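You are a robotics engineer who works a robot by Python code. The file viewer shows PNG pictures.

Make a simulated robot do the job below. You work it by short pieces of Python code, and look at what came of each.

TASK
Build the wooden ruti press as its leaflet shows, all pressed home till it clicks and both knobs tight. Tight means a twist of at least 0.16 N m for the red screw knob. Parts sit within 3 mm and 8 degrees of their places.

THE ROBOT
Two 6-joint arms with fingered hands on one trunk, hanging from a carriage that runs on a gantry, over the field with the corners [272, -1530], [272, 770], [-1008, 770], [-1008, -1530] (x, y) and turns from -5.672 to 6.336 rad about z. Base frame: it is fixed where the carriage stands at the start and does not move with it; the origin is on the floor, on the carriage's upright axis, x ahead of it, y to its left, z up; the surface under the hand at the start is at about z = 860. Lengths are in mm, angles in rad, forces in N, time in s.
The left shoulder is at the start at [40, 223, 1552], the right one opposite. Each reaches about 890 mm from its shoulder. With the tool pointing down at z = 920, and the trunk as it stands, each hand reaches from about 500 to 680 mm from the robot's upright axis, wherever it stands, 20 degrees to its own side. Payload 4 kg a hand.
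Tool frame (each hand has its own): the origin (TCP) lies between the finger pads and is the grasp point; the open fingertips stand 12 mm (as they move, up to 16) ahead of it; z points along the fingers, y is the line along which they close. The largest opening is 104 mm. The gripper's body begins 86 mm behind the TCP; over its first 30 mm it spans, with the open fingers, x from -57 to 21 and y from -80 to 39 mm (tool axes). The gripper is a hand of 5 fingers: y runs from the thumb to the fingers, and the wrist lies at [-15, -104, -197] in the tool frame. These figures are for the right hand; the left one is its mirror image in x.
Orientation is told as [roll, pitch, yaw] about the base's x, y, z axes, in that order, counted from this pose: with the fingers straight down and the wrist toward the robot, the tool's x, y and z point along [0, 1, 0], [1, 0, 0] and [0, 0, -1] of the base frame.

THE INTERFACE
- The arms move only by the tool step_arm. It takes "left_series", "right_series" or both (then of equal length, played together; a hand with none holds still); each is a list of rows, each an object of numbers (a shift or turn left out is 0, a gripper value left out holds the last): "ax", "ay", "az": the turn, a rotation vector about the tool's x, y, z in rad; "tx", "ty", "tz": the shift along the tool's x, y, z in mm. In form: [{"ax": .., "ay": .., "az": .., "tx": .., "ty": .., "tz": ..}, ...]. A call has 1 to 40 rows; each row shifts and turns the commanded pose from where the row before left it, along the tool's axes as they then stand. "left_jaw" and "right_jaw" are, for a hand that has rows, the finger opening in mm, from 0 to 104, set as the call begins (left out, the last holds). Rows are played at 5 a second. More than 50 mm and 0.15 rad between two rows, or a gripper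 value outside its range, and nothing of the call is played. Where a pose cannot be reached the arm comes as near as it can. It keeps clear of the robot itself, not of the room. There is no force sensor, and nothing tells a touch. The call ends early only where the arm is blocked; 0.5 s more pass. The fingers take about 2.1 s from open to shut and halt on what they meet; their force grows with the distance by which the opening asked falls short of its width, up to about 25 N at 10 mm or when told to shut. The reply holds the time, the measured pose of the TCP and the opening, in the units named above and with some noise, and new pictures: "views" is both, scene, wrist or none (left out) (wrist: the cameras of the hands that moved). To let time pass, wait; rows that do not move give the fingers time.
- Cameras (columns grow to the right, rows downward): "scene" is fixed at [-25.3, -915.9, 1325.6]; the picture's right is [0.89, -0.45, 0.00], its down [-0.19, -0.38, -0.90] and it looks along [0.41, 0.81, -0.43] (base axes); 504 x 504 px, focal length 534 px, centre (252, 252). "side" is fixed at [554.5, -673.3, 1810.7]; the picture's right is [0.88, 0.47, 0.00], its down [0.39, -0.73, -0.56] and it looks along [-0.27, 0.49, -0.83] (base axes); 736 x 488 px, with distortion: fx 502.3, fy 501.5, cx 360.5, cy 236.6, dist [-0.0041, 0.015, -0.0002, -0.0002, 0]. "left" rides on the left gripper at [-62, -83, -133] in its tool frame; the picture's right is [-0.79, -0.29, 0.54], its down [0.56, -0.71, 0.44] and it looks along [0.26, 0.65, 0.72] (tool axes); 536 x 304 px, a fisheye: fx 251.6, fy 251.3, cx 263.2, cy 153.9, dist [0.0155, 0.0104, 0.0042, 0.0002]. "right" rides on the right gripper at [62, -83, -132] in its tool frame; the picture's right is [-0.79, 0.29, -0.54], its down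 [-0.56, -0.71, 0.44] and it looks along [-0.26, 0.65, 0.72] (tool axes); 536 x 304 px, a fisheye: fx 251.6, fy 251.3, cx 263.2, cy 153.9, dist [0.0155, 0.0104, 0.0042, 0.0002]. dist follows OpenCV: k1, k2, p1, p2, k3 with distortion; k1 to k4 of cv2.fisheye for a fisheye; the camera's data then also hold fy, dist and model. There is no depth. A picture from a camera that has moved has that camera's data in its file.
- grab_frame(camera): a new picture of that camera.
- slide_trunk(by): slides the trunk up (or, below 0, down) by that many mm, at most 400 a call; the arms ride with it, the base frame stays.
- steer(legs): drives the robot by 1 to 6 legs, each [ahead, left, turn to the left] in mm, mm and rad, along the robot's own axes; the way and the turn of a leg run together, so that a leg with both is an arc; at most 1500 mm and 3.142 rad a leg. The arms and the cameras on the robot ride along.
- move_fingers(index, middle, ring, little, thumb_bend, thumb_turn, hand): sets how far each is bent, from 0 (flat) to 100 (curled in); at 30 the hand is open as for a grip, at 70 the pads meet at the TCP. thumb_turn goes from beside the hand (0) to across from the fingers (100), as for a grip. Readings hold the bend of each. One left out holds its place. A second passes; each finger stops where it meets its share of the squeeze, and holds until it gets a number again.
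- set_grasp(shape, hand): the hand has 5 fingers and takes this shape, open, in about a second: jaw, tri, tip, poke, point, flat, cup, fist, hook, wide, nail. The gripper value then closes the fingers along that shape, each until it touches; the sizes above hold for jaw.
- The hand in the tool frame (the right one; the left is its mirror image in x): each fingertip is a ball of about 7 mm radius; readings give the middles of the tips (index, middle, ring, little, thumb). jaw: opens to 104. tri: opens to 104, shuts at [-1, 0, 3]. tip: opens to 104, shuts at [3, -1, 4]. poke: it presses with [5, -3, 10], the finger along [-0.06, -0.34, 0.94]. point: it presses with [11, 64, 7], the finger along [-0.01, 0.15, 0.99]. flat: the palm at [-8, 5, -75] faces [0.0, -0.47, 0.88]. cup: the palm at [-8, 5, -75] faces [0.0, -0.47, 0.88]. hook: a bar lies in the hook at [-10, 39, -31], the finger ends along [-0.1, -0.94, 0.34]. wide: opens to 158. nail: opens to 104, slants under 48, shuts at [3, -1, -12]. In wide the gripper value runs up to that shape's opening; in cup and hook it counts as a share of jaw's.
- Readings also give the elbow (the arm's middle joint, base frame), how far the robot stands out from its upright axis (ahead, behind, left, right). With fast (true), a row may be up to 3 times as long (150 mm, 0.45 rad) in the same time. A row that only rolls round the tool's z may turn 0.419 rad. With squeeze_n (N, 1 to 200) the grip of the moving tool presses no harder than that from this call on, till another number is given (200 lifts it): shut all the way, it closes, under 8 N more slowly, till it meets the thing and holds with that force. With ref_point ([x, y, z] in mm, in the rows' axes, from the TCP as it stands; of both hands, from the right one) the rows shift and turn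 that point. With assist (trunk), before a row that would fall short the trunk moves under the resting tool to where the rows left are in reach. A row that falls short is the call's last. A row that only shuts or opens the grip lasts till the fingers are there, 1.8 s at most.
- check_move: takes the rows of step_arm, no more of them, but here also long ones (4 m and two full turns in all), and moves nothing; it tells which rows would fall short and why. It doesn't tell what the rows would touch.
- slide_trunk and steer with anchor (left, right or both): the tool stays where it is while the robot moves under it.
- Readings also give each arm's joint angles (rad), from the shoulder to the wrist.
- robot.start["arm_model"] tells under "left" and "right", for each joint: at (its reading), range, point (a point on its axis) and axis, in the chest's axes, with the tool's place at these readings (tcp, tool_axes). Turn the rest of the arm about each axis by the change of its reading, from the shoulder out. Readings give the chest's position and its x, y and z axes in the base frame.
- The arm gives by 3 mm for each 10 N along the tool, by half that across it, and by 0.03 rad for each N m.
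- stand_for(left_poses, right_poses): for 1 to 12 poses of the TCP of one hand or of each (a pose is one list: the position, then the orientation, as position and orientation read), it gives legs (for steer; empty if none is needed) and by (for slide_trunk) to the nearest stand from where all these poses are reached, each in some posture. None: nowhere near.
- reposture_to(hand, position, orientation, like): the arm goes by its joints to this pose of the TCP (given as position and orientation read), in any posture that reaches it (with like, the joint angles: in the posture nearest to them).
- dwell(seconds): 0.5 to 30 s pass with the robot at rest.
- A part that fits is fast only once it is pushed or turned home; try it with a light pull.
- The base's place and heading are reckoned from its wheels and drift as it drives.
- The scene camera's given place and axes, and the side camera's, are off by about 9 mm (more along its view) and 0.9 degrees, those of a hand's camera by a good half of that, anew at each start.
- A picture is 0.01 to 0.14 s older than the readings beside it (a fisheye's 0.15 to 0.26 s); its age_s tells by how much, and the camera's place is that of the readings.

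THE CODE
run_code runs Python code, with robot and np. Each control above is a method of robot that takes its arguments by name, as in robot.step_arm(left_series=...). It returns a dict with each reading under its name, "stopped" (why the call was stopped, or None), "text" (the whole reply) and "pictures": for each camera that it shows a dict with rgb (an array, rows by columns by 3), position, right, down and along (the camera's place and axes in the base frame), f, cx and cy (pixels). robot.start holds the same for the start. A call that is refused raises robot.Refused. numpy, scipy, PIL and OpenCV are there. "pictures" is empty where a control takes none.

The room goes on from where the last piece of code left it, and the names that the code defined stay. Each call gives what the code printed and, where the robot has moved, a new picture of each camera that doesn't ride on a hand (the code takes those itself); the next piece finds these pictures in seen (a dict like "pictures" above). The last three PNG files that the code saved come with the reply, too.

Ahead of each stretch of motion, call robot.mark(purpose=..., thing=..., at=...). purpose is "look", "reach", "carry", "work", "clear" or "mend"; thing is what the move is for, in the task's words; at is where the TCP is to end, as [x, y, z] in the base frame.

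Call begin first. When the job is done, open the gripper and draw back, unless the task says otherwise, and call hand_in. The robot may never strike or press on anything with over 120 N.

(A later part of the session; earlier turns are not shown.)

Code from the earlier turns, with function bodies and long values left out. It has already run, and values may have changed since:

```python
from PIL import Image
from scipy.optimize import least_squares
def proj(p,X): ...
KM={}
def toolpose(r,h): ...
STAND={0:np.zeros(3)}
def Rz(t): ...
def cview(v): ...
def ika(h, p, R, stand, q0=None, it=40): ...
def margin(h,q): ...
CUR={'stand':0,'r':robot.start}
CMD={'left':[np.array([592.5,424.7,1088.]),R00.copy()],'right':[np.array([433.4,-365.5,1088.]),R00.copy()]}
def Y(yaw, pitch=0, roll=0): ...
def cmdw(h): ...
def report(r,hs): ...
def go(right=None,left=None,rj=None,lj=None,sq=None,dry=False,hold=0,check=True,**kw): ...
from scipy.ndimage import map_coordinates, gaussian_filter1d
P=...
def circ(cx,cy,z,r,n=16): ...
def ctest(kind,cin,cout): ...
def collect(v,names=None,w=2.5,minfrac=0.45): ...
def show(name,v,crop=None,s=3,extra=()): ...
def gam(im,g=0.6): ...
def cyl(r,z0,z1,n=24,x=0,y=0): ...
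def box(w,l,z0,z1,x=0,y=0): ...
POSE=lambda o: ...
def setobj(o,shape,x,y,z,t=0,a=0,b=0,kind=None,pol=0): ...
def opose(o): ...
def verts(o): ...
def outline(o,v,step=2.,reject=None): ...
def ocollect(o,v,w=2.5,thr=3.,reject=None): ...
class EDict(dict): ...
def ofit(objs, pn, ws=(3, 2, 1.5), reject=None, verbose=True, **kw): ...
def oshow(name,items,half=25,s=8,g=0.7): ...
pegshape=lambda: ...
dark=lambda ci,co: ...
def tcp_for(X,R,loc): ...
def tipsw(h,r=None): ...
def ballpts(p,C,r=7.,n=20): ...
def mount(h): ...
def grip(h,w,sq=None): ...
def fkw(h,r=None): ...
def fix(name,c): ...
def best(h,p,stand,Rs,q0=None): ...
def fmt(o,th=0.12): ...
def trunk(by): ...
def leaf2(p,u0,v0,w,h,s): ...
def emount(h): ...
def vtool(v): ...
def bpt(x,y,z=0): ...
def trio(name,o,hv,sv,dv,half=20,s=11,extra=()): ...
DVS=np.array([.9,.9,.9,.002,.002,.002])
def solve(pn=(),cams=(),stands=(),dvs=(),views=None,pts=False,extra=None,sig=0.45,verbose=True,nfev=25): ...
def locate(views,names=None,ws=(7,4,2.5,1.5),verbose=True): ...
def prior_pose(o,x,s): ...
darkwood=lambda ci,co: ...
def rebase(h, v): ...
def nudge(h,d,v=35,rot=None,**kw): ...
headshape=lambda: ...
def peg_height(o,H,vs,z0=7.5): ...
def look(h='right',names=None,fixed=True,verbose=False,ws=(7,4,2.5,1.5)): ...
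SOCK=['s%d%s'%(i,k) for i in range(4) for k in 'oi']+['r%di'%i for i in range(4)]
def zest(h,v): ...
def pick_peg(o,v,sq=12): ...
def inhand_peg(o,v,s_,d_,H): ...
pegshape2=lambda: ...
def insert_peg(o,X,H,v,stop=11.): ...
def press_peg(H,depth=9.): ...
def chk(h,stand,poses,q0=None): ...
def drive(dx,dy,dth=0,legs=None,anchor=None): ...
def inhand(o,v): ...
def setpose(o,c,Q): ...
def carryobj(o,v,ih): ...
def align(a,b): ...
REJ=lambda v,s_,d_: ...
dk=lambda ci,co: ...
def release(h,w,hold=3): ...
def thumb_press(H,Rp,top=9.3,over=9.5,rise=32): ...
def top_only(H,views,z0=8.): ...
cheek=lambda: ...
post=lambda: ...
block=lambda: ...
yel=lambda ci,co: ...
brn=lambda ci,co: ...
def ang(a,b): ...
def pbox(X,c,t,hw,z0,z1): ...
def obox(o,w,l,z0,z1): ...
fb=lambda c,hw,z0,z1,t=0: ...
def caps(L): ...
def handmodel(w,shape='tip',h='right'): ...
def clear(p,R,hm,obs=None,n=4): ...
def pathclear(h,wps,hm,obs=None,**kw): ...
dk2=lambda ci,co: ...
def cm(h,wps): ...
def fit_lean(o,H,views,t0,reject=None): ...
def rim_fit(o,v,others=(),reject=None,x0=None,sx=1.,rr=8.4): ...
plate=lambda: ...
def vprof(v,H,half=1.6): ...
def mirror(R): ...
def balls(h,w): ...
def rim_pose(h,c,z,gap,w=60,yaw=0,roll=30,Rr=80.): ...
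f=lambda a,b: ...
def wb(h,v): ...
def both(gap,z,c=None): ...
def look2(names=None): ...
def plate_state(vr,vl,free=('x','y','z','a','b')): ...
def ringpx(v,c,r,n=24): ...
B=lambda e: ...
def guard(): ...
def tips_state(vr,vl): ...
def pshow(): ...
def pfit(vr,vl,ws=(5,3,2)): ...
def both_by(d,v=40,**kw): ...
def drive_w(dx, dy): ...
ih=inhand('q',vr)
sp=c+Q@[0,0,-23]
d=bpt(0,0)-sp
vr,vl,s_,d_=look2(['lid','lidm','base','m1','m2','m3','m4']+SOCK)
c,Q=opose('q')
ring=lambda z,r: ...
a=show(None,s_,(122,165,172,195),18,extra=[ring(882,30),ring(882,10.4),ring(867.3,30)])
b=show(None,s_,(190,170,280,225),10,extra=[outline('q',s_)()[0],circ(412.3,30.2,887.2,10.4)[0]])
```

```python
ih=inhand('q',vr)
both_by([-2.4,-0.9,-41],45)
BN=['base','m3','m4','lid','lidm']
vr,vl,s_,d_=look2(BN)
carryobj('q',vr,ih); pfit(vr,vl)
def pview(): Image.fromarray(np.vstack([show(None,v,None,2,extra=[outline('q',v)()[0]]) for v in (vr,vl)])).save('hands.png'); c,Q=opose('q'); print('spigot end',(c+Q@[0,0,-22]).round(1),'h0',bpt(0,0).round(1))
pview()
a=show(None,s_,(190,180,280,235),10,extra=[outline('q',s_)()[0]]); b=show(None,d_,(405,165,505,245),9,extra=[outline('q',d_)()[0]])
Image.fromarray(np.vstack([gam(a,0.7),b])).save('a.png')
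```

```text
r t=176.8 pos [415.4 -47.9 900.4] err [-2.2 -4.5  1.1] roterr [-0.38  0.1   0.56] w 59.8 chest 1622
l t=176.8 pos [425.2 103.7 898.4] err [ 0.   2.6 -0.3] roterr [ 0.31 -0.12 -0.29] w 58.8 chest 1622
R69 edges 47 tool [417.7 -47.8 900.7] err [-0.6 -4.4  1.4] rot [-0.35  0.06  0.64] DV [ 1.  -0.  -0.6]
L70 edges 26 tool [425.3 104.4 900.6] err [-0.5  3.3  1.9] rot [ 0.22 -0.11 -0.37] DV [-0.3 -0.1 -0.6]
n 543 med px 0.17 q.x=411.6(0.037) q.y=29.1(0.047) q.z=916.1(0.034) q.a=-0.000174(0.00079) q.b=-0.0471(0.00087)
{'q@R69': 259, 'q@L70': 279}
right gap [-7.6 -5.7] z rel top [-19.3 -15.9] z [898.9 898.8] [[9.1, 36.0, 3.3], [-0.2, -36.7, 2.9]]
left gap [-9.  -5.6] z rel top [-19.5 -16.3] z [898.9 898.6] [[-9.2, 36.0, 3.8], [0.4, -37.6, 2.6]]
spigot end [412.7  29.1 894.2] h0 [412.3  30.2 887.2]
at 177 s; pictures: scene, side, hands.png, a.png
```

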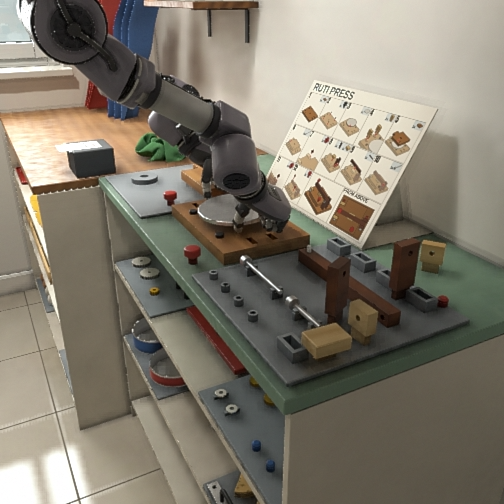

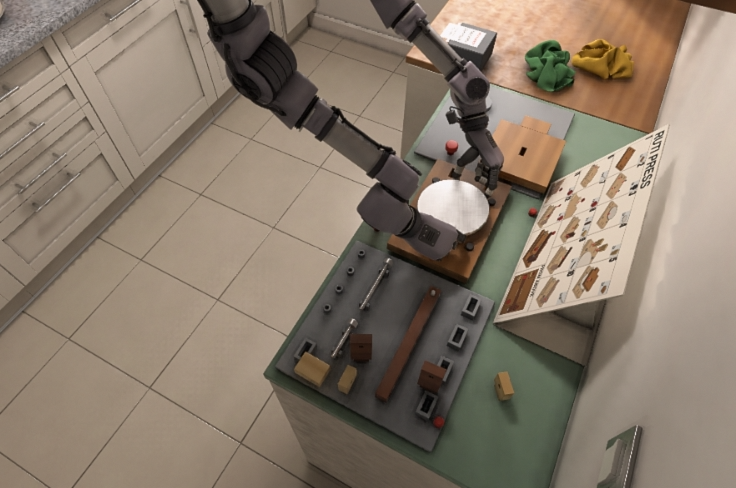

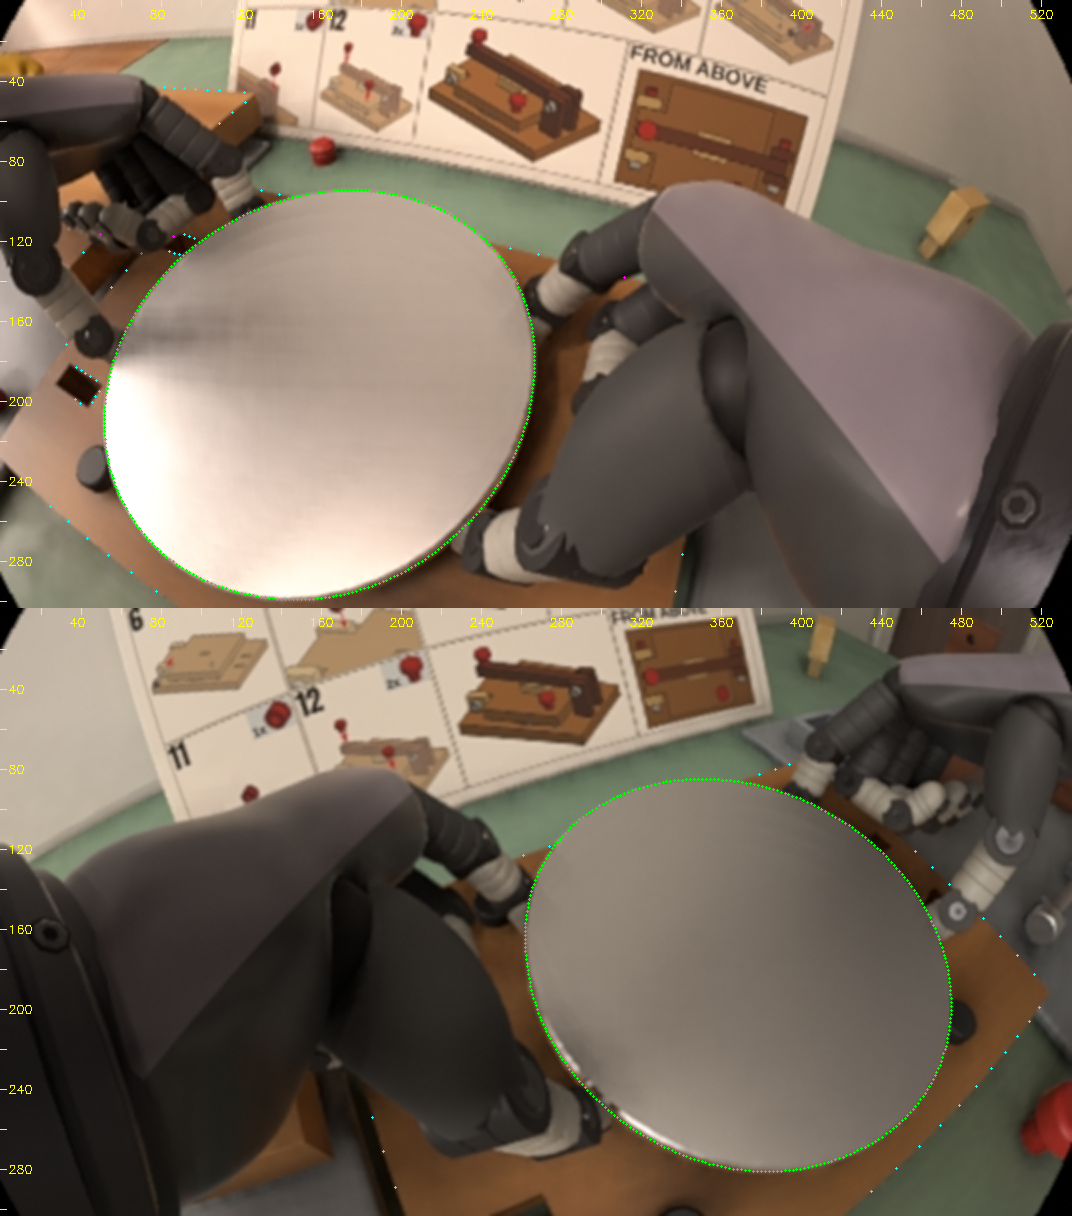

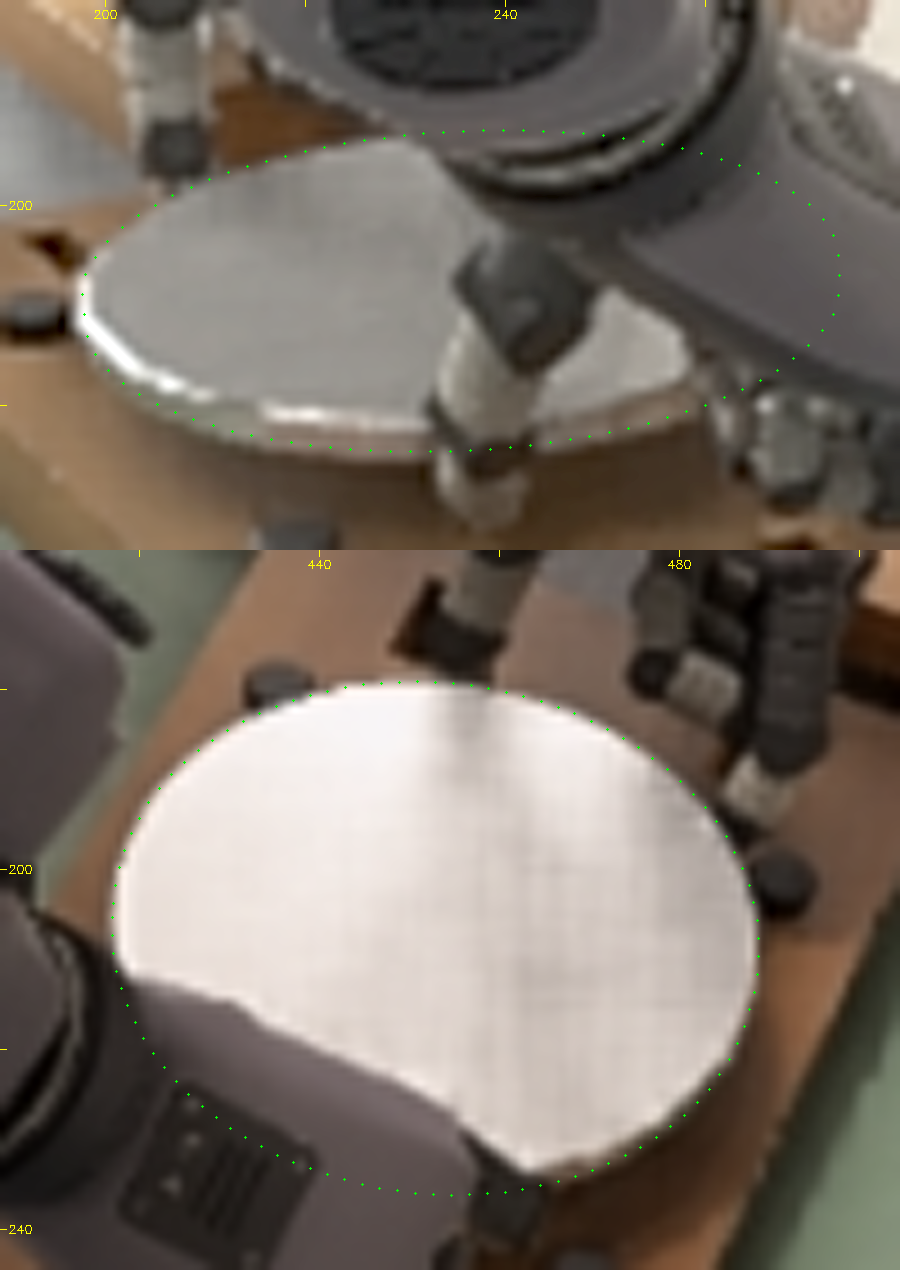

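```python
def two(dr,dl,v=15,**kw):
    return go(right=[(cmdw('right')[0]+dr,cmdw('right')[1],v)],left=[(cmdw('left')[0]+dl,cmdw('left')[1],v)],**kw)
two([0,1-7.5,-2.8],[-0.7,1+7.5,-2.8],8)
vr,vl,s_,d_=look2(BN)
P['q.z']-=6; pfit(vr,vl,ws=(7,5,3,2)); pview()
```

```text
r t=178.4 pos [418.1 -52.2 897.1] err [-0.1 -2.3  0.6] roterr [-0.09  0.21  0.32] w 58.5 chest 1622
l t=178.4 pos [425.1 109.8 896.8] err [0.1 0.2 0.9] roterr [-0.04 -0.13  0.01] w 58.1 chest 1622
R71 edges 57 tool [417.4 -51.8 897.5] err [-0.7 -2.   1. ] rot [-0.14  0.19  0.33] DV [-0.5  0.5 -1.2]
L72 edges 25 tool [425.2 108.9 897.6] err [ 0.4 -0.6  1.7] rot [-0.02 -0.02 -0.08] DV [-0.2 -1.3 -0.1]
n 529 med px 0.23 q.x=413.0(0.038) q.y=28.9(0.048) q.z=911.7(0.036) q.a=0.00466(0.0008) q.b=-0.00165(0.00086)
{'q@R71': 250, 'q@L72': 274}
right gap [-4.6 -1.9] z rel top [-15.8 -15.7] z [895.5 895.6] [[9.1, 36.0, 3.3], [2.2, -36.2, 2.6]]
left gap [-5.6 -1.2] z rel top [-16.2 -16.4] z [895.8 895.6] [[-9.2, 36.0, 3.8], [-4.3, -37.7, 2.1]]
spigot end [413.1  29.1 889.7] h0 [412.3  30.2 887.2]
at 179 s; pictures: scene, side, hands.png
```

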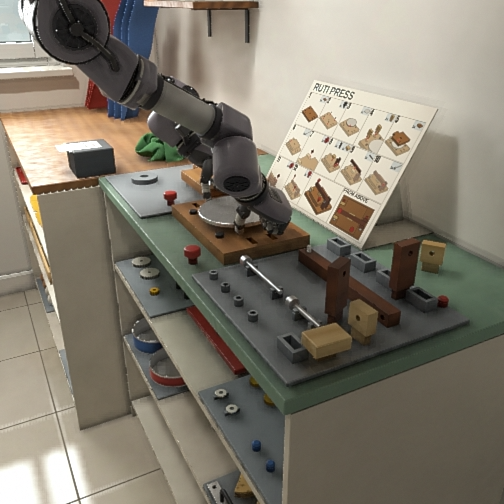

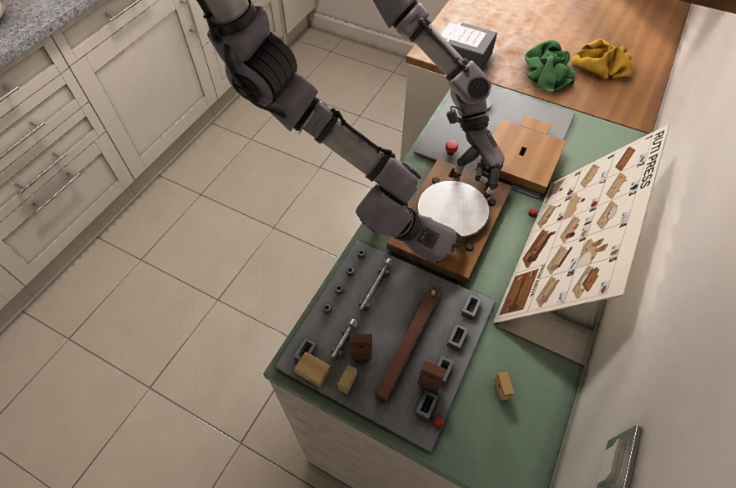

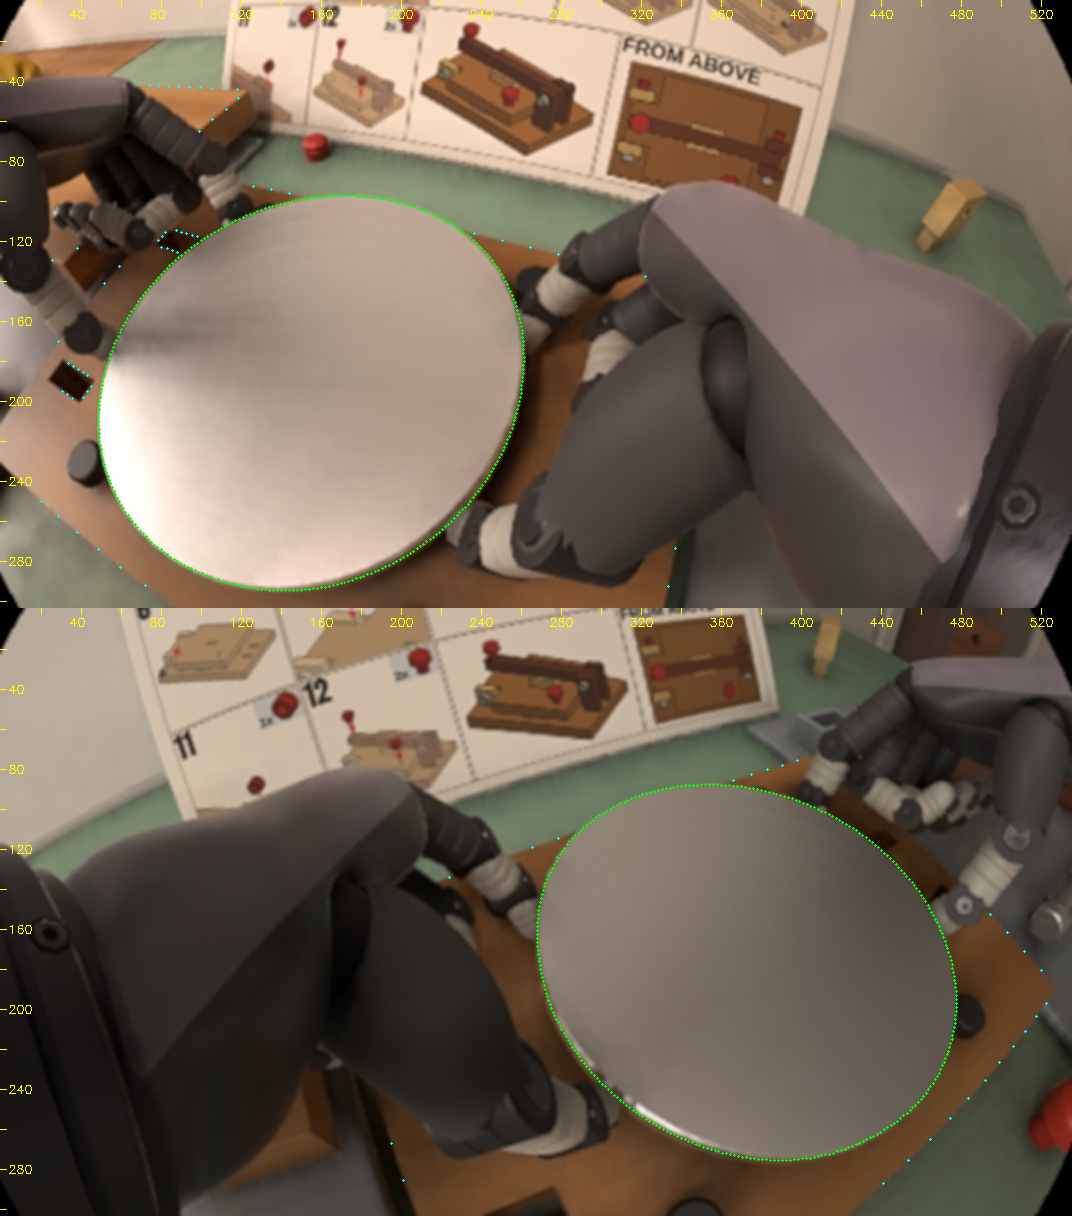

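```python
two([-0.9,1.3-3,0],[-0.9,1.3+3,0],6)
vr,vl,s_,d_=look2(BN)
P['q.z']-=4; pfit(vr,vl,ws=(7,5,3,2)); pview()
```

```text
r t=180.6 pos [416.9 -53.4 897.7] err [-0.2 -1.6  1.2] roterr [-0.09  0.15  0.26] w 61.6 chest 1622
l t=180.6 pos [425.3 113.9 898.5] err [1.4 0.2 2.6] roterr [0.   0.21 0.12] w 61.4 chest 1622
R73 edges 74 tool [417.  -52.9 898.1] err [-0.  -1.2  1.6] rot [-0.16  0.18  0.16] DV [ 0.4  0.2 -0.1]
L74 edges 48 tool [424.8 112.9 898.6] err [ 0.9 -0.8  2.7] rot [-0.07  0.21  0.21] DV [-1.2 -0.2  0.5]
n 300 med px 0.34 q.x=410.9(0.043) q.y=31.0(0.039) q.z=905.5(0.11) q.a=-0.0235(0.0019) q.b=-0.132(0.0021)
{'q@R73': 156, 'q@L74': 139}
right gap [-2.   0.4] z rel top [-16.7  -7.1] z [896.2 896.2] [[9.5, 37.1, 5.2], [0.4, -37.2, 2.7]]
left gap [-3.3  0.4] z rel top [-13.6  -3.5] z [896.7 896.7] [[-8.7, 37.2, 3.7], [-1.3, -37.2, 2.9]]
spigot end [413.8  30.4 883.7] h0 [412.3  30.2 887.2]
at 181 s; pictures: scene, side, hands.png
```

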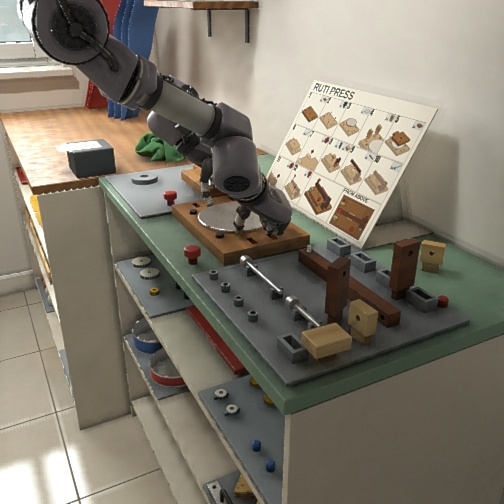

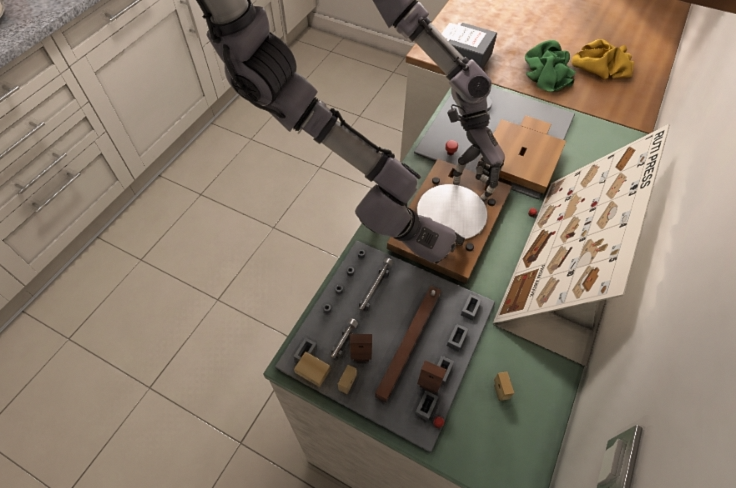

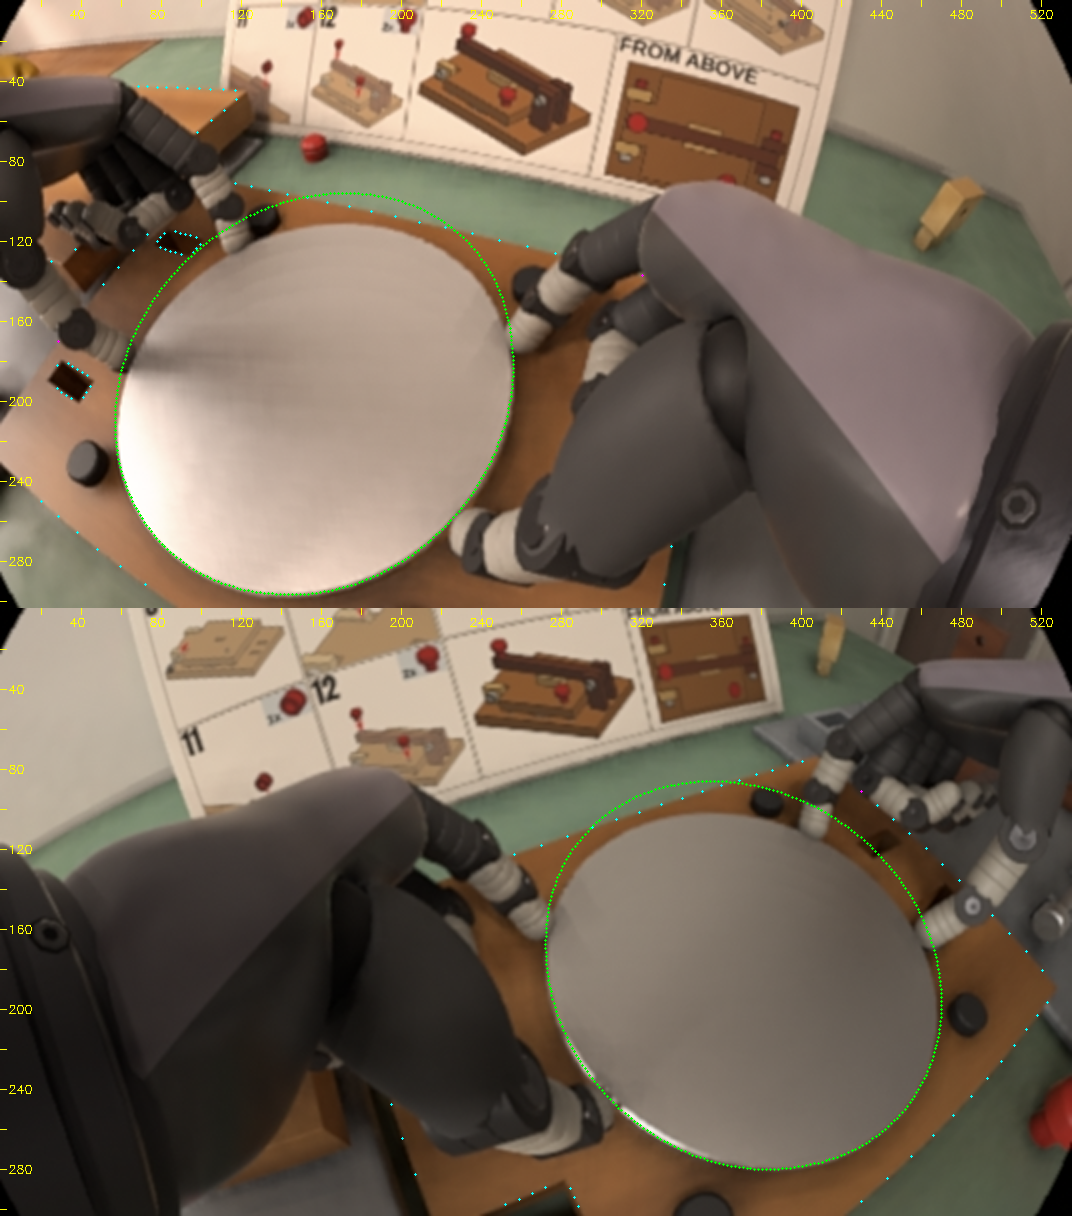

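```python
setpose('q',np.array([412.3,30.2,896.5]),np.eye(3)); pfit(vr,vl,ws=(4,3,2)); pview(); qv0=(vr,vl); z_before=P['q.z']
print(np.array(CUR['r']['right_joint angles']),np.array(CUR['r']['left_joint angles']),CUR['r']['robot x, y, heading'],CUR['r']['chest position'])
```

```text
n 536 med px 0.25 q.x=412.1(0.041) q.y=31.0(0.051) q.z=896.0(0.041) q.a=-0.00412(0.00095) q.b=0.00562(0.001)
{'q@R73': 277, 'q@L74': 254}
right gap [-1.4  0.6] z rel top [ 0.1 -0.4] z [896.2 896.2] [[9.5, 37.1, 5.2], [0.4, -37.2, 2.7]]
left gap [-3.4  0.3] z rel top [1.2 0.9] z [896.7 896.7] [[-8.7, 37.2, 3.7], [-1.3, -37.2, 2.9]]
spigot end [412.   30.9 874. ] h0 [412.3  30.2 887.2]
[ 0.12  -0.131  0.     0.918  0.667 -0.485 -0.339] [ 0.206 -0.105  0.     0.817  0.778 -0.56  -0.506] [-26.3, 34.0, -0.0] [-22.8, 31.4, 1622.5]
at 181 s; pictures: hands.png
```

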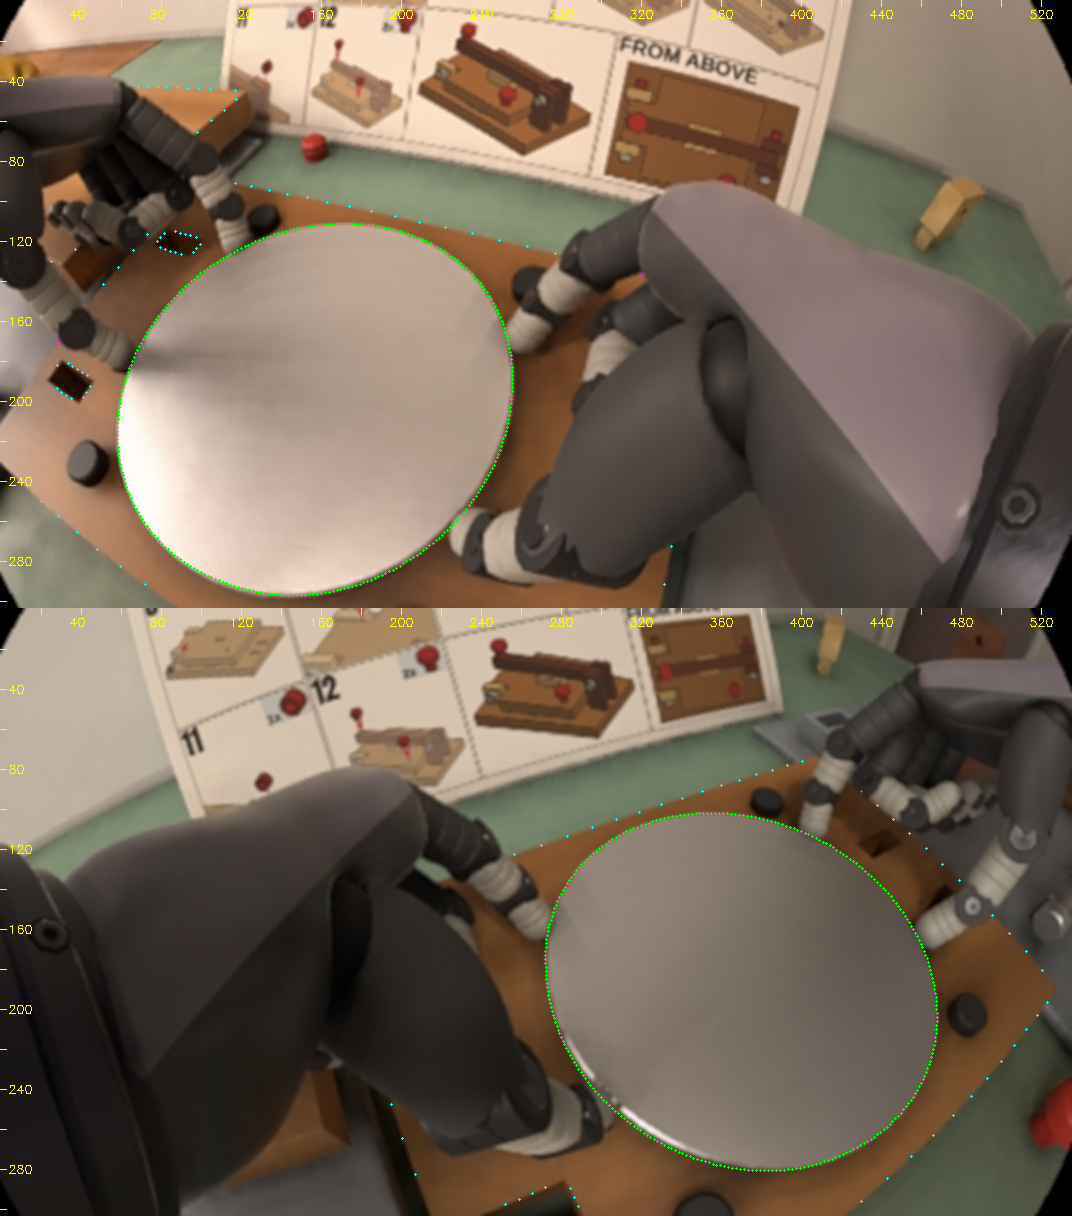

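```python
rebase('right',vr); rebase('left',vl)
s0_,d0_=s_,d_
qc=np.array([412.3,30.4,896.]); 
(pr,Rr_),(pl,Rl_)=both(-21,896+7.6)
cr,cl=cmdw('right')[0],cmdw('left')[0]
wr=[(np.r_[cr[:2]+[0,-2],pr[2]+5],Rr_,40,4),(pr+[0,0,5],Rr_,50,4),(pr+[0,0,-9],Rr_,16)]
wl=[(np.r_[cl[:2]+[0,2],pl[2]+5],Rl_,40,4),(pl+[0,0,5],Rl_,50,4),(pl+[0,0,-9],Rl_,16)]
robot.mark(purpose='work',thing='steel plate',at=(pr+[0,0,-1]).round().tolist())
go(right=wr,left=wl)
vr,vl,s_,d_=look2(BN)
ofit({'q':[vr,vl]},['q.x','q.y','q.z','q.a','q.b'],ws=(3,2),reject={vl:lambda q:q[0]<320 and q[1]>125,vr:lambda q:q[0]>215 and q[1]>135}); tips_state(vr,vl); pview()
```

```text
r t=182.9 pos [421.6 -27.9 905.6] err [3.7 1.3 9.1] roterr [0.42 0.21 0.39] w 62.8 chest 1623
l t=182.9 pos [430.8  91.1 904.7] err [6.7 1.9 8.2] roterr [-0.54  0.04 -0.38] w 61.6 chest 1623
R75 edges 58 tool [422.8 -27.8 904.8] err [5.1 1.5 8.3] rot [0.39 0.18 0.44] DV [ 0.9 -0.1  0.1]
L76 edges 29 tool [430.9  91.1 905.4] err [6.5 2.2 8.9] rot [-0.59 -0.05 -0.41] DV [ 1.5 -0.7  0.4]
n 290 med px 0.10 q.x=411.8(0.078) q.y=31.0(0.18) q.z=895.7(0.048) q.a=-0.00377(0.0025) q.b=-0.00304(0.0017)
{'q@R75': 137, 'q@L76': 148}
right gap [-18.4 -24.3] z rel top [6.9 7.1] z [903.  902.9] [[8.0, 32.9, 3.9], [0.6, -43.1, 2.9]]
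left gap [-15.2 -22.4] z rel top [8.1 7.9] z [903.8 903.4] [[-7.6, 31.6, 3.8], [-1.6, -44.8, 2.7]]
spigot end [411.8  30.9 873.7] h0 [412.3  30.2 887.2]
at 183 s; pictures: scene, side, hands.png
```

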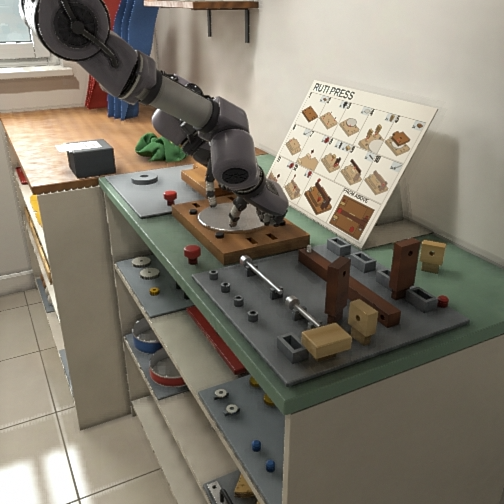

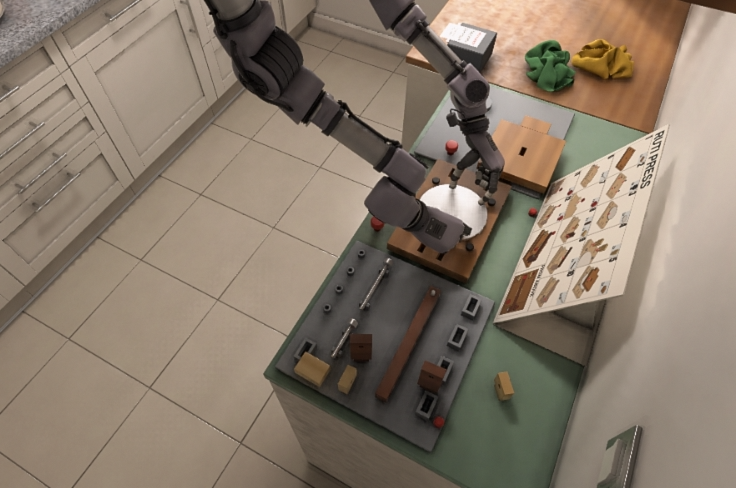

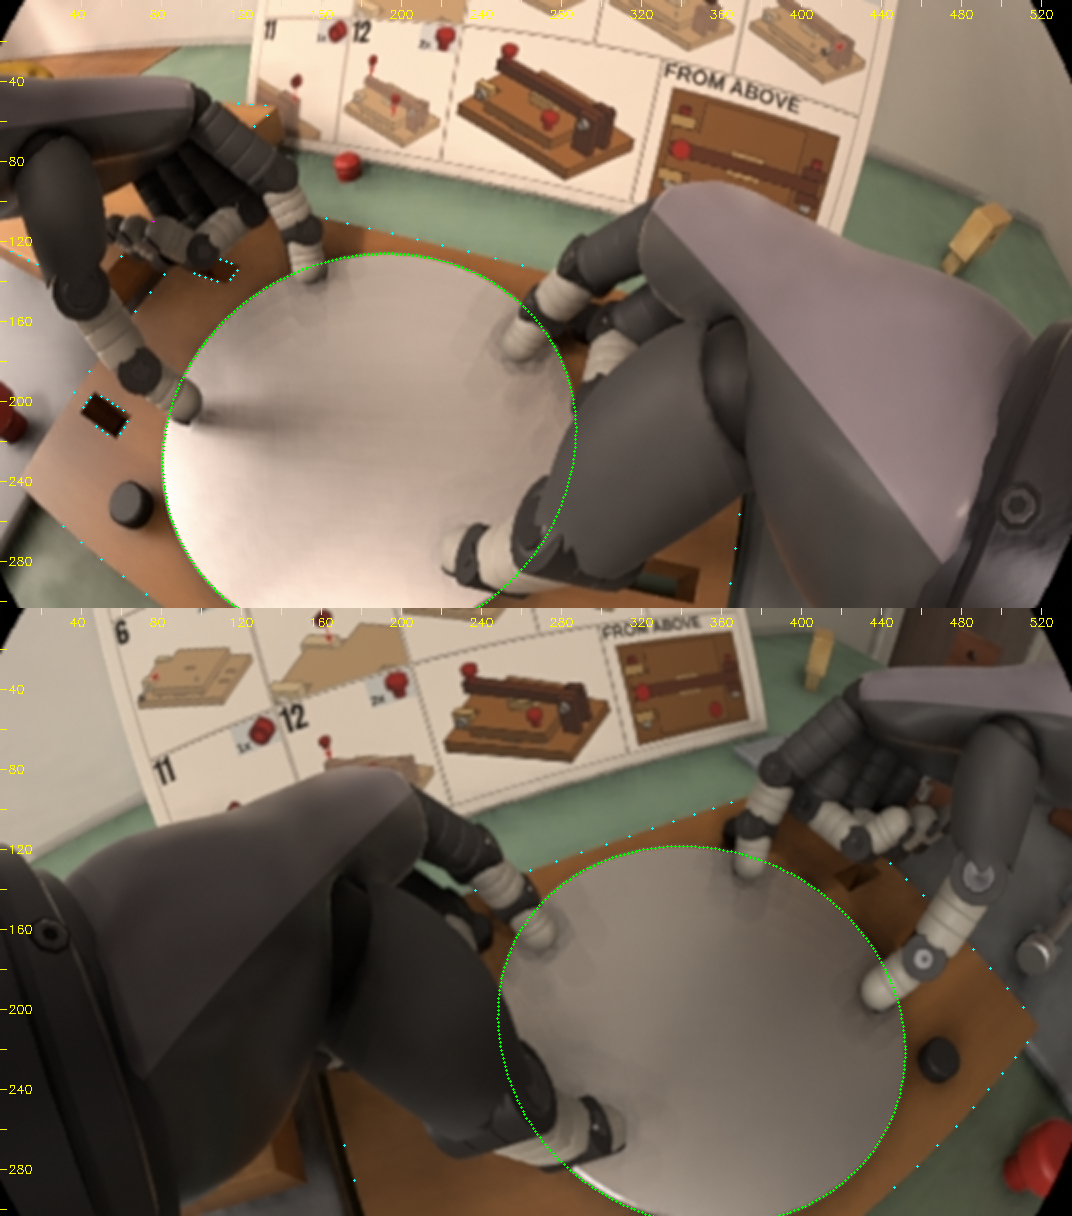

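```python
def shift(v0,v1,box,up=1):
    a=cview(v0)['rgb'].astype(np.float32).mean(2); b=cview(v1)['rgb'].astype(np.float32).mean(2); x0,y0,x1,y1=box
    yy,xx=np.mgrid[y0:y1,x0:x1].astype(float); A=a[y0:y1,x0:x1]
    def f(p): return (map_coordinates(b,[yy+p[1],xx+p[0]],order=3)*p[2]+p[3]-A).ravel()
    s=least_squares(f,[0.05,0.05,1,0],loss='soft_l1',f_scale=4); return s.x.round(2)
print('scene rim',shift(s0_,s_,(195,212,212,228)),shift(s0_,s_,(210,222,230,232)),'ref peg',shift(s0_,s_,(212,230,228,240)),'ref base',shift(s0_,s_,(215,245,250,265)))
print('side rim',shift(d0_,d_,(414,196,426,212)),shift(d0_,d_,(480,205,490,225)),'ref',shift(d0_,d_,(430,176,442,186)))
c=np.array([335,30,896.]); print(proj(cview(s_),c-[0,0,1])-proj(cview(s_),c),proj(cview(d_),c-[0,0,1])-proj(cview(d_),c))
Image.fromarray(np.vstack([gam(show(None,v,(190,200,270,240),14),0.7) for v in (s0_,s_)])).save('a.png')
```

```text
scene rim [ 0.06  0.04  0.99 -1.45] [0.05 0.03 0.97 1.59] ref peg [0.04 0.02 0.98 2.02] ref base [ 0.03  0.03  1.01 -0.71]
side rim [ 4.68 -6.69  0.9  13.33] [-0.25  1.04  1.    4.43] ref [ 0.01 -0.02  1.04 -1.5 ]
[0.018 0.448] [-0.041  0.268]
at 183 s; pictures: a.png
```

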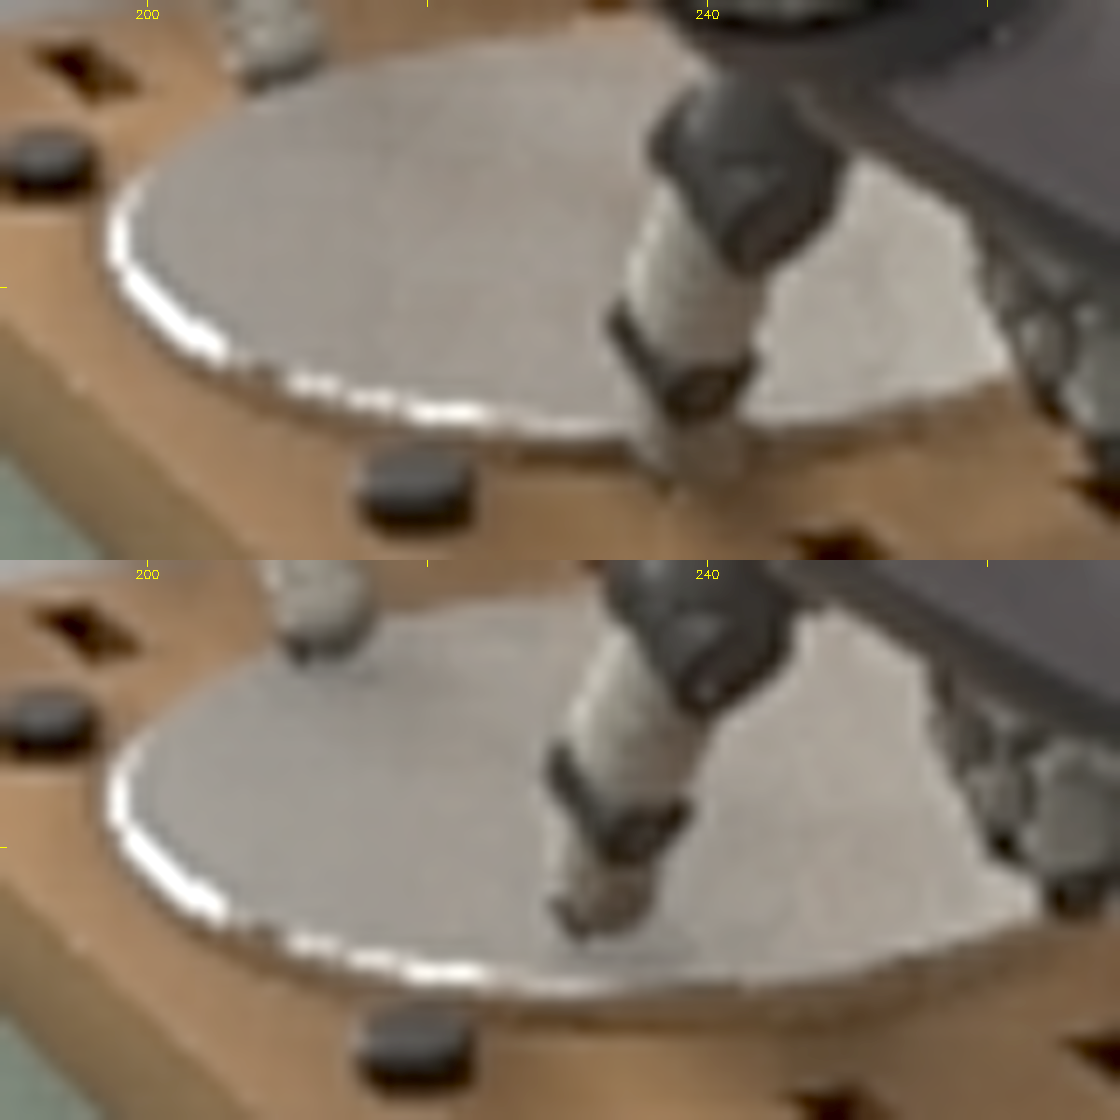

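```python
print({k:round(P[k],1) for k in ('kw','kl','kh','tw_','tl_','th','ow','ol','oh','gw','gl','gh','gth','mw','ml','mxa','mya','mxb','myb','bt','lx','ly','lt','lz','lw','ll','tw','tl')})
print({h:np.array(KM[h]['range']).round(2).tolist() if 'range' in KM[h] else KM[h].keys() for h in KM})
def cheekposes(roll,pitch=0):
    L=[]
    for o in ('k1','k2'):
        c,Q=opose(o); t=P[o+'.t']; L.append((o,c+[0,0,26],Y(np.degrees(t),pitch,roll)))
    for n,x in (('m3',-45),('m4',45)): L.append((n,bpt(x,115,26),Y(0,pitch,roll)))
    return L
for st in ((177,290,0,1500),(177,330,0,1500),(140,290,0,1500),(177,290,0,1560),(177,250,0,1500),(177,250,-0.3,1500),(120,200,-0.3,1520),(200,300,-0.3,1520)):
    for roll in (0,15):
        print(st,roll,chk('right',st,cheekposes(roll)))
```

```text
{'kw': 8.8, 'kl': 20.0, 'kh': 36.0, 'tw_': 5.8, 'tl_': 14.7, 'th': 20.0, 'ow': 8.8, 'ol': 19.8, 'oh': 79.8, 'gw': 19.8, 'gl': 27.4, 'gh': 19.8, 'gth': 18.0, 'mw': 6.4, 'ml': 15.3, 'mxa': 22.1, 'mya': 115.0, 'mxb': 45.0, 'myb': 115.0, 'bt': 0.0, 'lx': 496.8, 'ly': 277.5, 'lt': 0.0, 'lz': 902.9, 'lw': 85.3, 'll': 85.2, 'tw': 35.6, 'tl': 127.7}
{'left': dict_keys(['at', 'ax', 'pt', 'tcp', 'R', 'rng']), 'right': dict_keys(['at', 'ax', 'pt', 'tcp', 'R', 'rng'])}
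(177, 290, 0, 1500) 0 k1 e0 m0.61 q5 -0.68 el 0.81 | k2 e41 m0.02 q5 -1.11 el 0.05 | m3 e55 m0.02 q5 -0.55 el 2.04 | m4 e42 m0.02 q5 -0.68 el 1.92
(177, 290, 0, 1500) 15 k1 e82 m0.42 q5 -1.18 el 0.45 | k2 e92 m0.69 q5 -1.32 el 0.76 | m3 e0 m0.10 q5 -0.68 el 2.08 | m4 e0 m0.12 q5 -0.80 el 1.98
(177, 330, 0, 1500) 0 k1 e54 m0.38 q5 -0.96 el 0.41 | k2 e93 m0.57 q5 -1.23 el 0.60 | m3 e0 m0.03 q5 -0.58 el 2.05 | m4 e0 m0.07 q5 -0.72 el 1.95
(177, 330, 0, 1500) 15 k1 e151 m0.22 q5 -1.34 el 0.26 | k2 e146 m0.33 q5 -1.44 el 0.36 | m3 e42 m0.02 q5 0.43 el 1.90 | m4 e34 m0.02 q5 0.60 el 1.83
(140, 290, 0, 1500) 0 k1 e0 m0.74 q5 -0.71 el 0.77 | k2 e73 m0.58 q5 -1.17 el 0.62 | m3 e52 m0.02 q5 -0.61 el 1.99 | m4 e31 m0.02 q5 -0.72 el 1.85
(140, 290, 0, 1500) 15 k1 e81 m0.08 q5 -1.29 el 0.12 | k2 e149 m0.08 q5 -1.46 el 0.12 | m3 e0 m0.10 q5 -0.74 el 2.05 | m4 e0 m0.13 q5 -0.83 el 1.92
(177, 290, 0, 1560) 0 k1 e51 m0.16 q5 -0.94 el 0.20 | k2 e90 m0.69 q5 -1.08 el 0.72 | m3 e11 m0.02 q5 -0.37 el 1.77 | m4 e0 m0.03 q5 -0.50 el 1.67
(177, 290, 0, 1560) 15 k1 e128 m0.63 q5 -1.08 el 0.67 | k2 e163 m0.02 q5 -1.40 el 0.05 | m3 e0 m0.17 q5 -0.53 el 1.85 | m4 e0 m0.18 q5 -0.62 el 1.75
(177, 250, 0, 1500) 0 k1 e0 m0.52 q5 -0.47 el 1.10 | k2 e0 m0.34 q5 -1.06 el 0.37 | m3 e975 m0.02 q5 -1.99 el 2.49 | m4 e489 m0.02 q5 -1.94 el 2.49
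(177, 250, 0, 1500) 15 k1 e0 m0.52 q5 -1.03 el 0.56 | k2 e81 m0.57 q5 -1.39 el 0.60 | m3 e32 m0.02 q5 -0.68 el 2.07 | m4 e21 m0.02 q5 -0.78 el 1.95
(177, 250, -0.3, 1500) 0 k1 e0 m1.05 q5 -0.82 el 1.09 | k2 e44 m0.55 q5 -1.16 el 0.59 | m3 e168 m0.02 q5 -0.73 el 2.03 | m4 e195 m0.02 q5 -0.76 el 1.87
(177, 250, -0.3, 1500) 15 k1 e7 m0.41 q5 -1.16 el 0.44 | k2 e102 m0.47 q5 -1.41 el 0.50 | m3 e81 m0.02 q5 -0.91 el 2.02 | m4 e106 m0.02 q5 -0.94 el 1.87
(120, 200, -0.3, 1520) 0 k1 e0 m1.02 q5 -0.82 el 1.13 | k2 e64 m0.47 q5 -1.05 el 0.50 | m3 e243 m0.02 q5 -0.64 el 1.85 | m4 e249 m0.02 q5 -0.65 el 1.63
(120, 200, -0.3, 1520) 15 k1 e0 m0.62 q5 -1.06 el 0.66 | k2 e105 m0.61 q5 -1.33 el 0.67 | m3 e159 m0.02 q5 -0.84 el 1.85 | m4 e171 m0.02 q5 -0.83 el 1.65
(200, 300, -0.3, 1520) 0 k1 e8 m0.39 q5 -0.95 el 0.43 | k2 e72 m0.66 q5 -1.20 el 0.70 | m3 e65 m0.02 q5 -0.67 el 1.98 | m4 e91 m0.02 q5 -0.73 el 1.83
(200, 300, -0.3, 1520) 15 k1 e94 m0.02 q5 -1.30 el 0.05 | k2 e136 m0.02 q5 -1.34 el 0.05 | m3 e0 m0.46 q5 0.62 el 1.77 | m4 e0 m0.30 q5 0.74 el 1.69
at 183 s; pictures: none, as the robot has not moved
```

```python
print(KM['right']['rng'])
def score(h,st,poses,q0=None):
    out=[]
    for name,p,R in poses:
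        bestm=-9
        for qi in ([0.3,0.3,0,1.3,0,-0.6,0],[0.1,-0.1,0,1.8,0.5,-0.6,-0.3]):
            q,e=ika(h,p,R,st,np.array(qi,float),60); m=margin(h,q) if e<1.5 else -e/100; bestm=max(bestm,m)
            if e<1.5: break
        out.append(bestm)
    return out
import time; t0=time.time(); res=[]
for x in (100,170,230):
  for y in (180,240,300):
    for th in (0.3,0.6,0.9):
      for z in (1480,1530):
        s=score('right',(x,y,th,z),cheekposes(0)); res.append((min(s),x,y,th,z,np.round(s,2)))
res.sort(key=lambda t:-t[0])
for r_ in res[:14]: print(r_)
print(time.time()-t0)
```

```text
[[-1.152  2.967]
 [-0.401  2.566]
 [ 0.     0.   ]
 [ 0.035  2.513]
 [-2.862  2.862]
 [-2.007  2.007]
 [-3.002  3.002]]
(np.float64(-0.17457067195485007), 170, 300, 0.3, 1480, array([ 0.15, -0.05, -0.17,  0.1 ]))
(np.float64(-0.1946953152103033), 100, 180, 0.6, 1530, array([ 0.09,  0.55, -0.19,  0.12]))
(np.float64(-0.2769387668822065), 170, 240, 0.6, 1530, array([-0.24, -0.28,  0.06,  0.14]))
(np.float64(-0.2914118159315471), 170, 180, 0.9, 1530, array([-0.29,  0.35, -0.23,  0.11]))
(np.float64(-0.35469638146641), 230, 240, 0.3, 1530, array([ 0.3 ,  0.82,  0.03, -0.35]))
(np.float64(-0.39420769236513453), 170, 180, 0.6, 1530, array([ 0.03,  0.56, -0.39, -0.08]))
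(np.float64(-0.39500254303620125), 230, 300, 0.3, 1480, array([ 0.15,  0.67, -0.4 , -0.04]))
(np.float64(-0.4030754315517494), 170, 240, 0.3, 1530, array([ 0.39,  0.5 , -0.4 , -0.11]))
(np.float64(-0.41495853535249), 230, 180, 0.6, 1530, array([ 0.03,  0.33, -0.41, -0.35]))
(np.float64(-0.4825020623570029), 230, 180, 0.9, 1530, array([-0.26,  0.15, -0.48, -0.08]))
(np.float64(-0.5363733435454144), 230, 300, 0.3, 1530, array([-0.54, -0.34,  0.11,  0.11]))
(np.float64(-0.6571597843195193), 100, 240, 0.3, 1480, array([ 0.21, -0.04, -0.66, -0.05]))
(np.float64(-0.6798892183144589), 100, 240, 0.3, 1530, array([ 0.48, -0.68, -0.2 ,  0.09]))
(np.float64(-0.7468659315246267), 170, 240, 0.9, 1530, array([-0.75, -0.53,  0.09,  0.22]))
14.179397344589233
at 183 s; pictures: none, as the robot has not moved
```

```python
def bestq(h,st,p,R):
    out=None
    sg=1 if h=='right' else -1
    for qi in ([0.3,0.3,0,1.3,0,-0.6,0],[0.1,-0.1,0,1.8,0.5,-0.6,-0.3],[0.5,0.8,0,0.9,-0.6,-0.8,0.3]):
        q,e=ika(h,p,R,st,np.array(qi,float),60)
        if e<1.5: return q
    return None
def sc1(h,st,p,R):
    q=bestq(h,st,p,R)
    if q is None: return -1,None
    return min(q[1]+0.17,(q[3]-0.25)/2,margin(h,q),(abs(q[5])-0.15)/2),q
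def lidposes(rr=10,rl=30):
    return [('right',np.array([503,184,899.]),Y(0,2.6,rr)),('left',np.array([497,413,897.]),mirror(Y(0,2.6,rl)))]
t0=time.time()
for x in (90,150,210):
  for y in (310,340,370):
    for th in (0,0.15):
        L=[]
        for n,p_,R_ in cheekposes(0):
            s=[(sc1('right',(x,y,th,z),p_,R_)[0],z) for z in ((1380,1440,1500) if n[0]=='k' else (1500,1560,1620))]; L.append('%s %.2f@%d'%(n,*max(s)))
        s=[(min(sc1(h,(x,y,th,z),p_,R_)[0] for h,p_,R_ in lidposes()),z) for z in (1560,1620)]; L.append('lid %.2f@%d'%max(s))
        print(x,y,th,' | '.join(L))
print(time.time()-t0)
```

```text
90 310 0 k1 0.29@1440 | k2 -1.00@1500 | m3 -0.08@1620 | m4 -0.05@1620 | lid -0.04@1620
90 310 0.15 k1 0.10@1440 | k2 -1.00@1500 | m3 -0.01@1620 | m4 0.03@1620 | lid -0.01@1620
90 340 0 k1 0.32@1380 | k2 -1.00@1500 | m3 -0.01@1620 | m4 0.01@1620 | lid 0.01@1620
90 340 0.15 k1 0.14@1380 | k2 -1.00@1500 | m3 0.06@1620 | m4 0.09@1620 | lid -0.06@1620
90 370 0 k1 0.06@1380 | k2 -1.00@1500 | m3 0.06@1620 | m4 0.07@1620 | lid -0.05@1620
90 370 0.15 k1 -1.00@1500 | k2 -1.00@1500 | m3 0.10@1560 | m4 0.15@1560 | lid -0.12@1620
150 310 0 k1 0.21@1380 | k2 0.20@1380 | m3 -0.09@1620 | m4 -0.07@1620 | lid -0.06@1620
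150 310 0.15 k1 0.20@1440 | k2 0.31@1380 | m3 0.00@1620 | m4 0.00@1620 | lid -0.01@1620
150 340 0 k1 0.20@1380 | k2 -1.00@1500 | m3 -0.02@1620 | m4 -0.01@1620 | lid -0.00@1620
150 340 0.15 k1 0.14@1380 | k2 -1.00@1500 | m3 0.00@1620 | m4 0.07@1620 | lid -0.07@1620
150 370 0 k1 -1.00@1500 | k2 -1.00@1500 | m3 0.05@1620 | m4 0.06@1620 | lid -0.06@1620
150 370 0.15 k1 -1.00@1500 | k2 -1.00@1500 | m3 0.07@1560 | m4 0.12@1560 | lid -0.13@1620
210 310 0 k1 0.24@1440 | k2 0.41@1380 | m3 -0.08@1620 | m4 -0.08@1620 | lid -0.08@1620
210 310 0.15 k1 0.22@1440 | k2 0.38@1380 | m3 -0.02@1620 | m4 -0.01@1620 | lid -0.02@1620
210 340 0 k1 0.22@1380 | k2 0.30@1380 | m3 -0.02@1620 | m4 -0.02@1620 | lid -0.01@1620
210 340 0.15 k1 -1.00@1500 | k2 0.34@1380 | m3 -0.03@1620 | m4 0.04@1620 | lid -0.07@1620
210 370 0 k1 0.03@1380 | k2 -1.00@1500 | m3 0.02@1620 | m4 0.06@1620 | lid -0.08@1620
210 370 0.15 k1 -0.05@1380 | k2 0.16@1380 | m3 0.03@1560 | m4 0.09@1560 | lid -0.13@1620
12.443204402923584
at 183 s; pictures: none, as the robot has not moved
```

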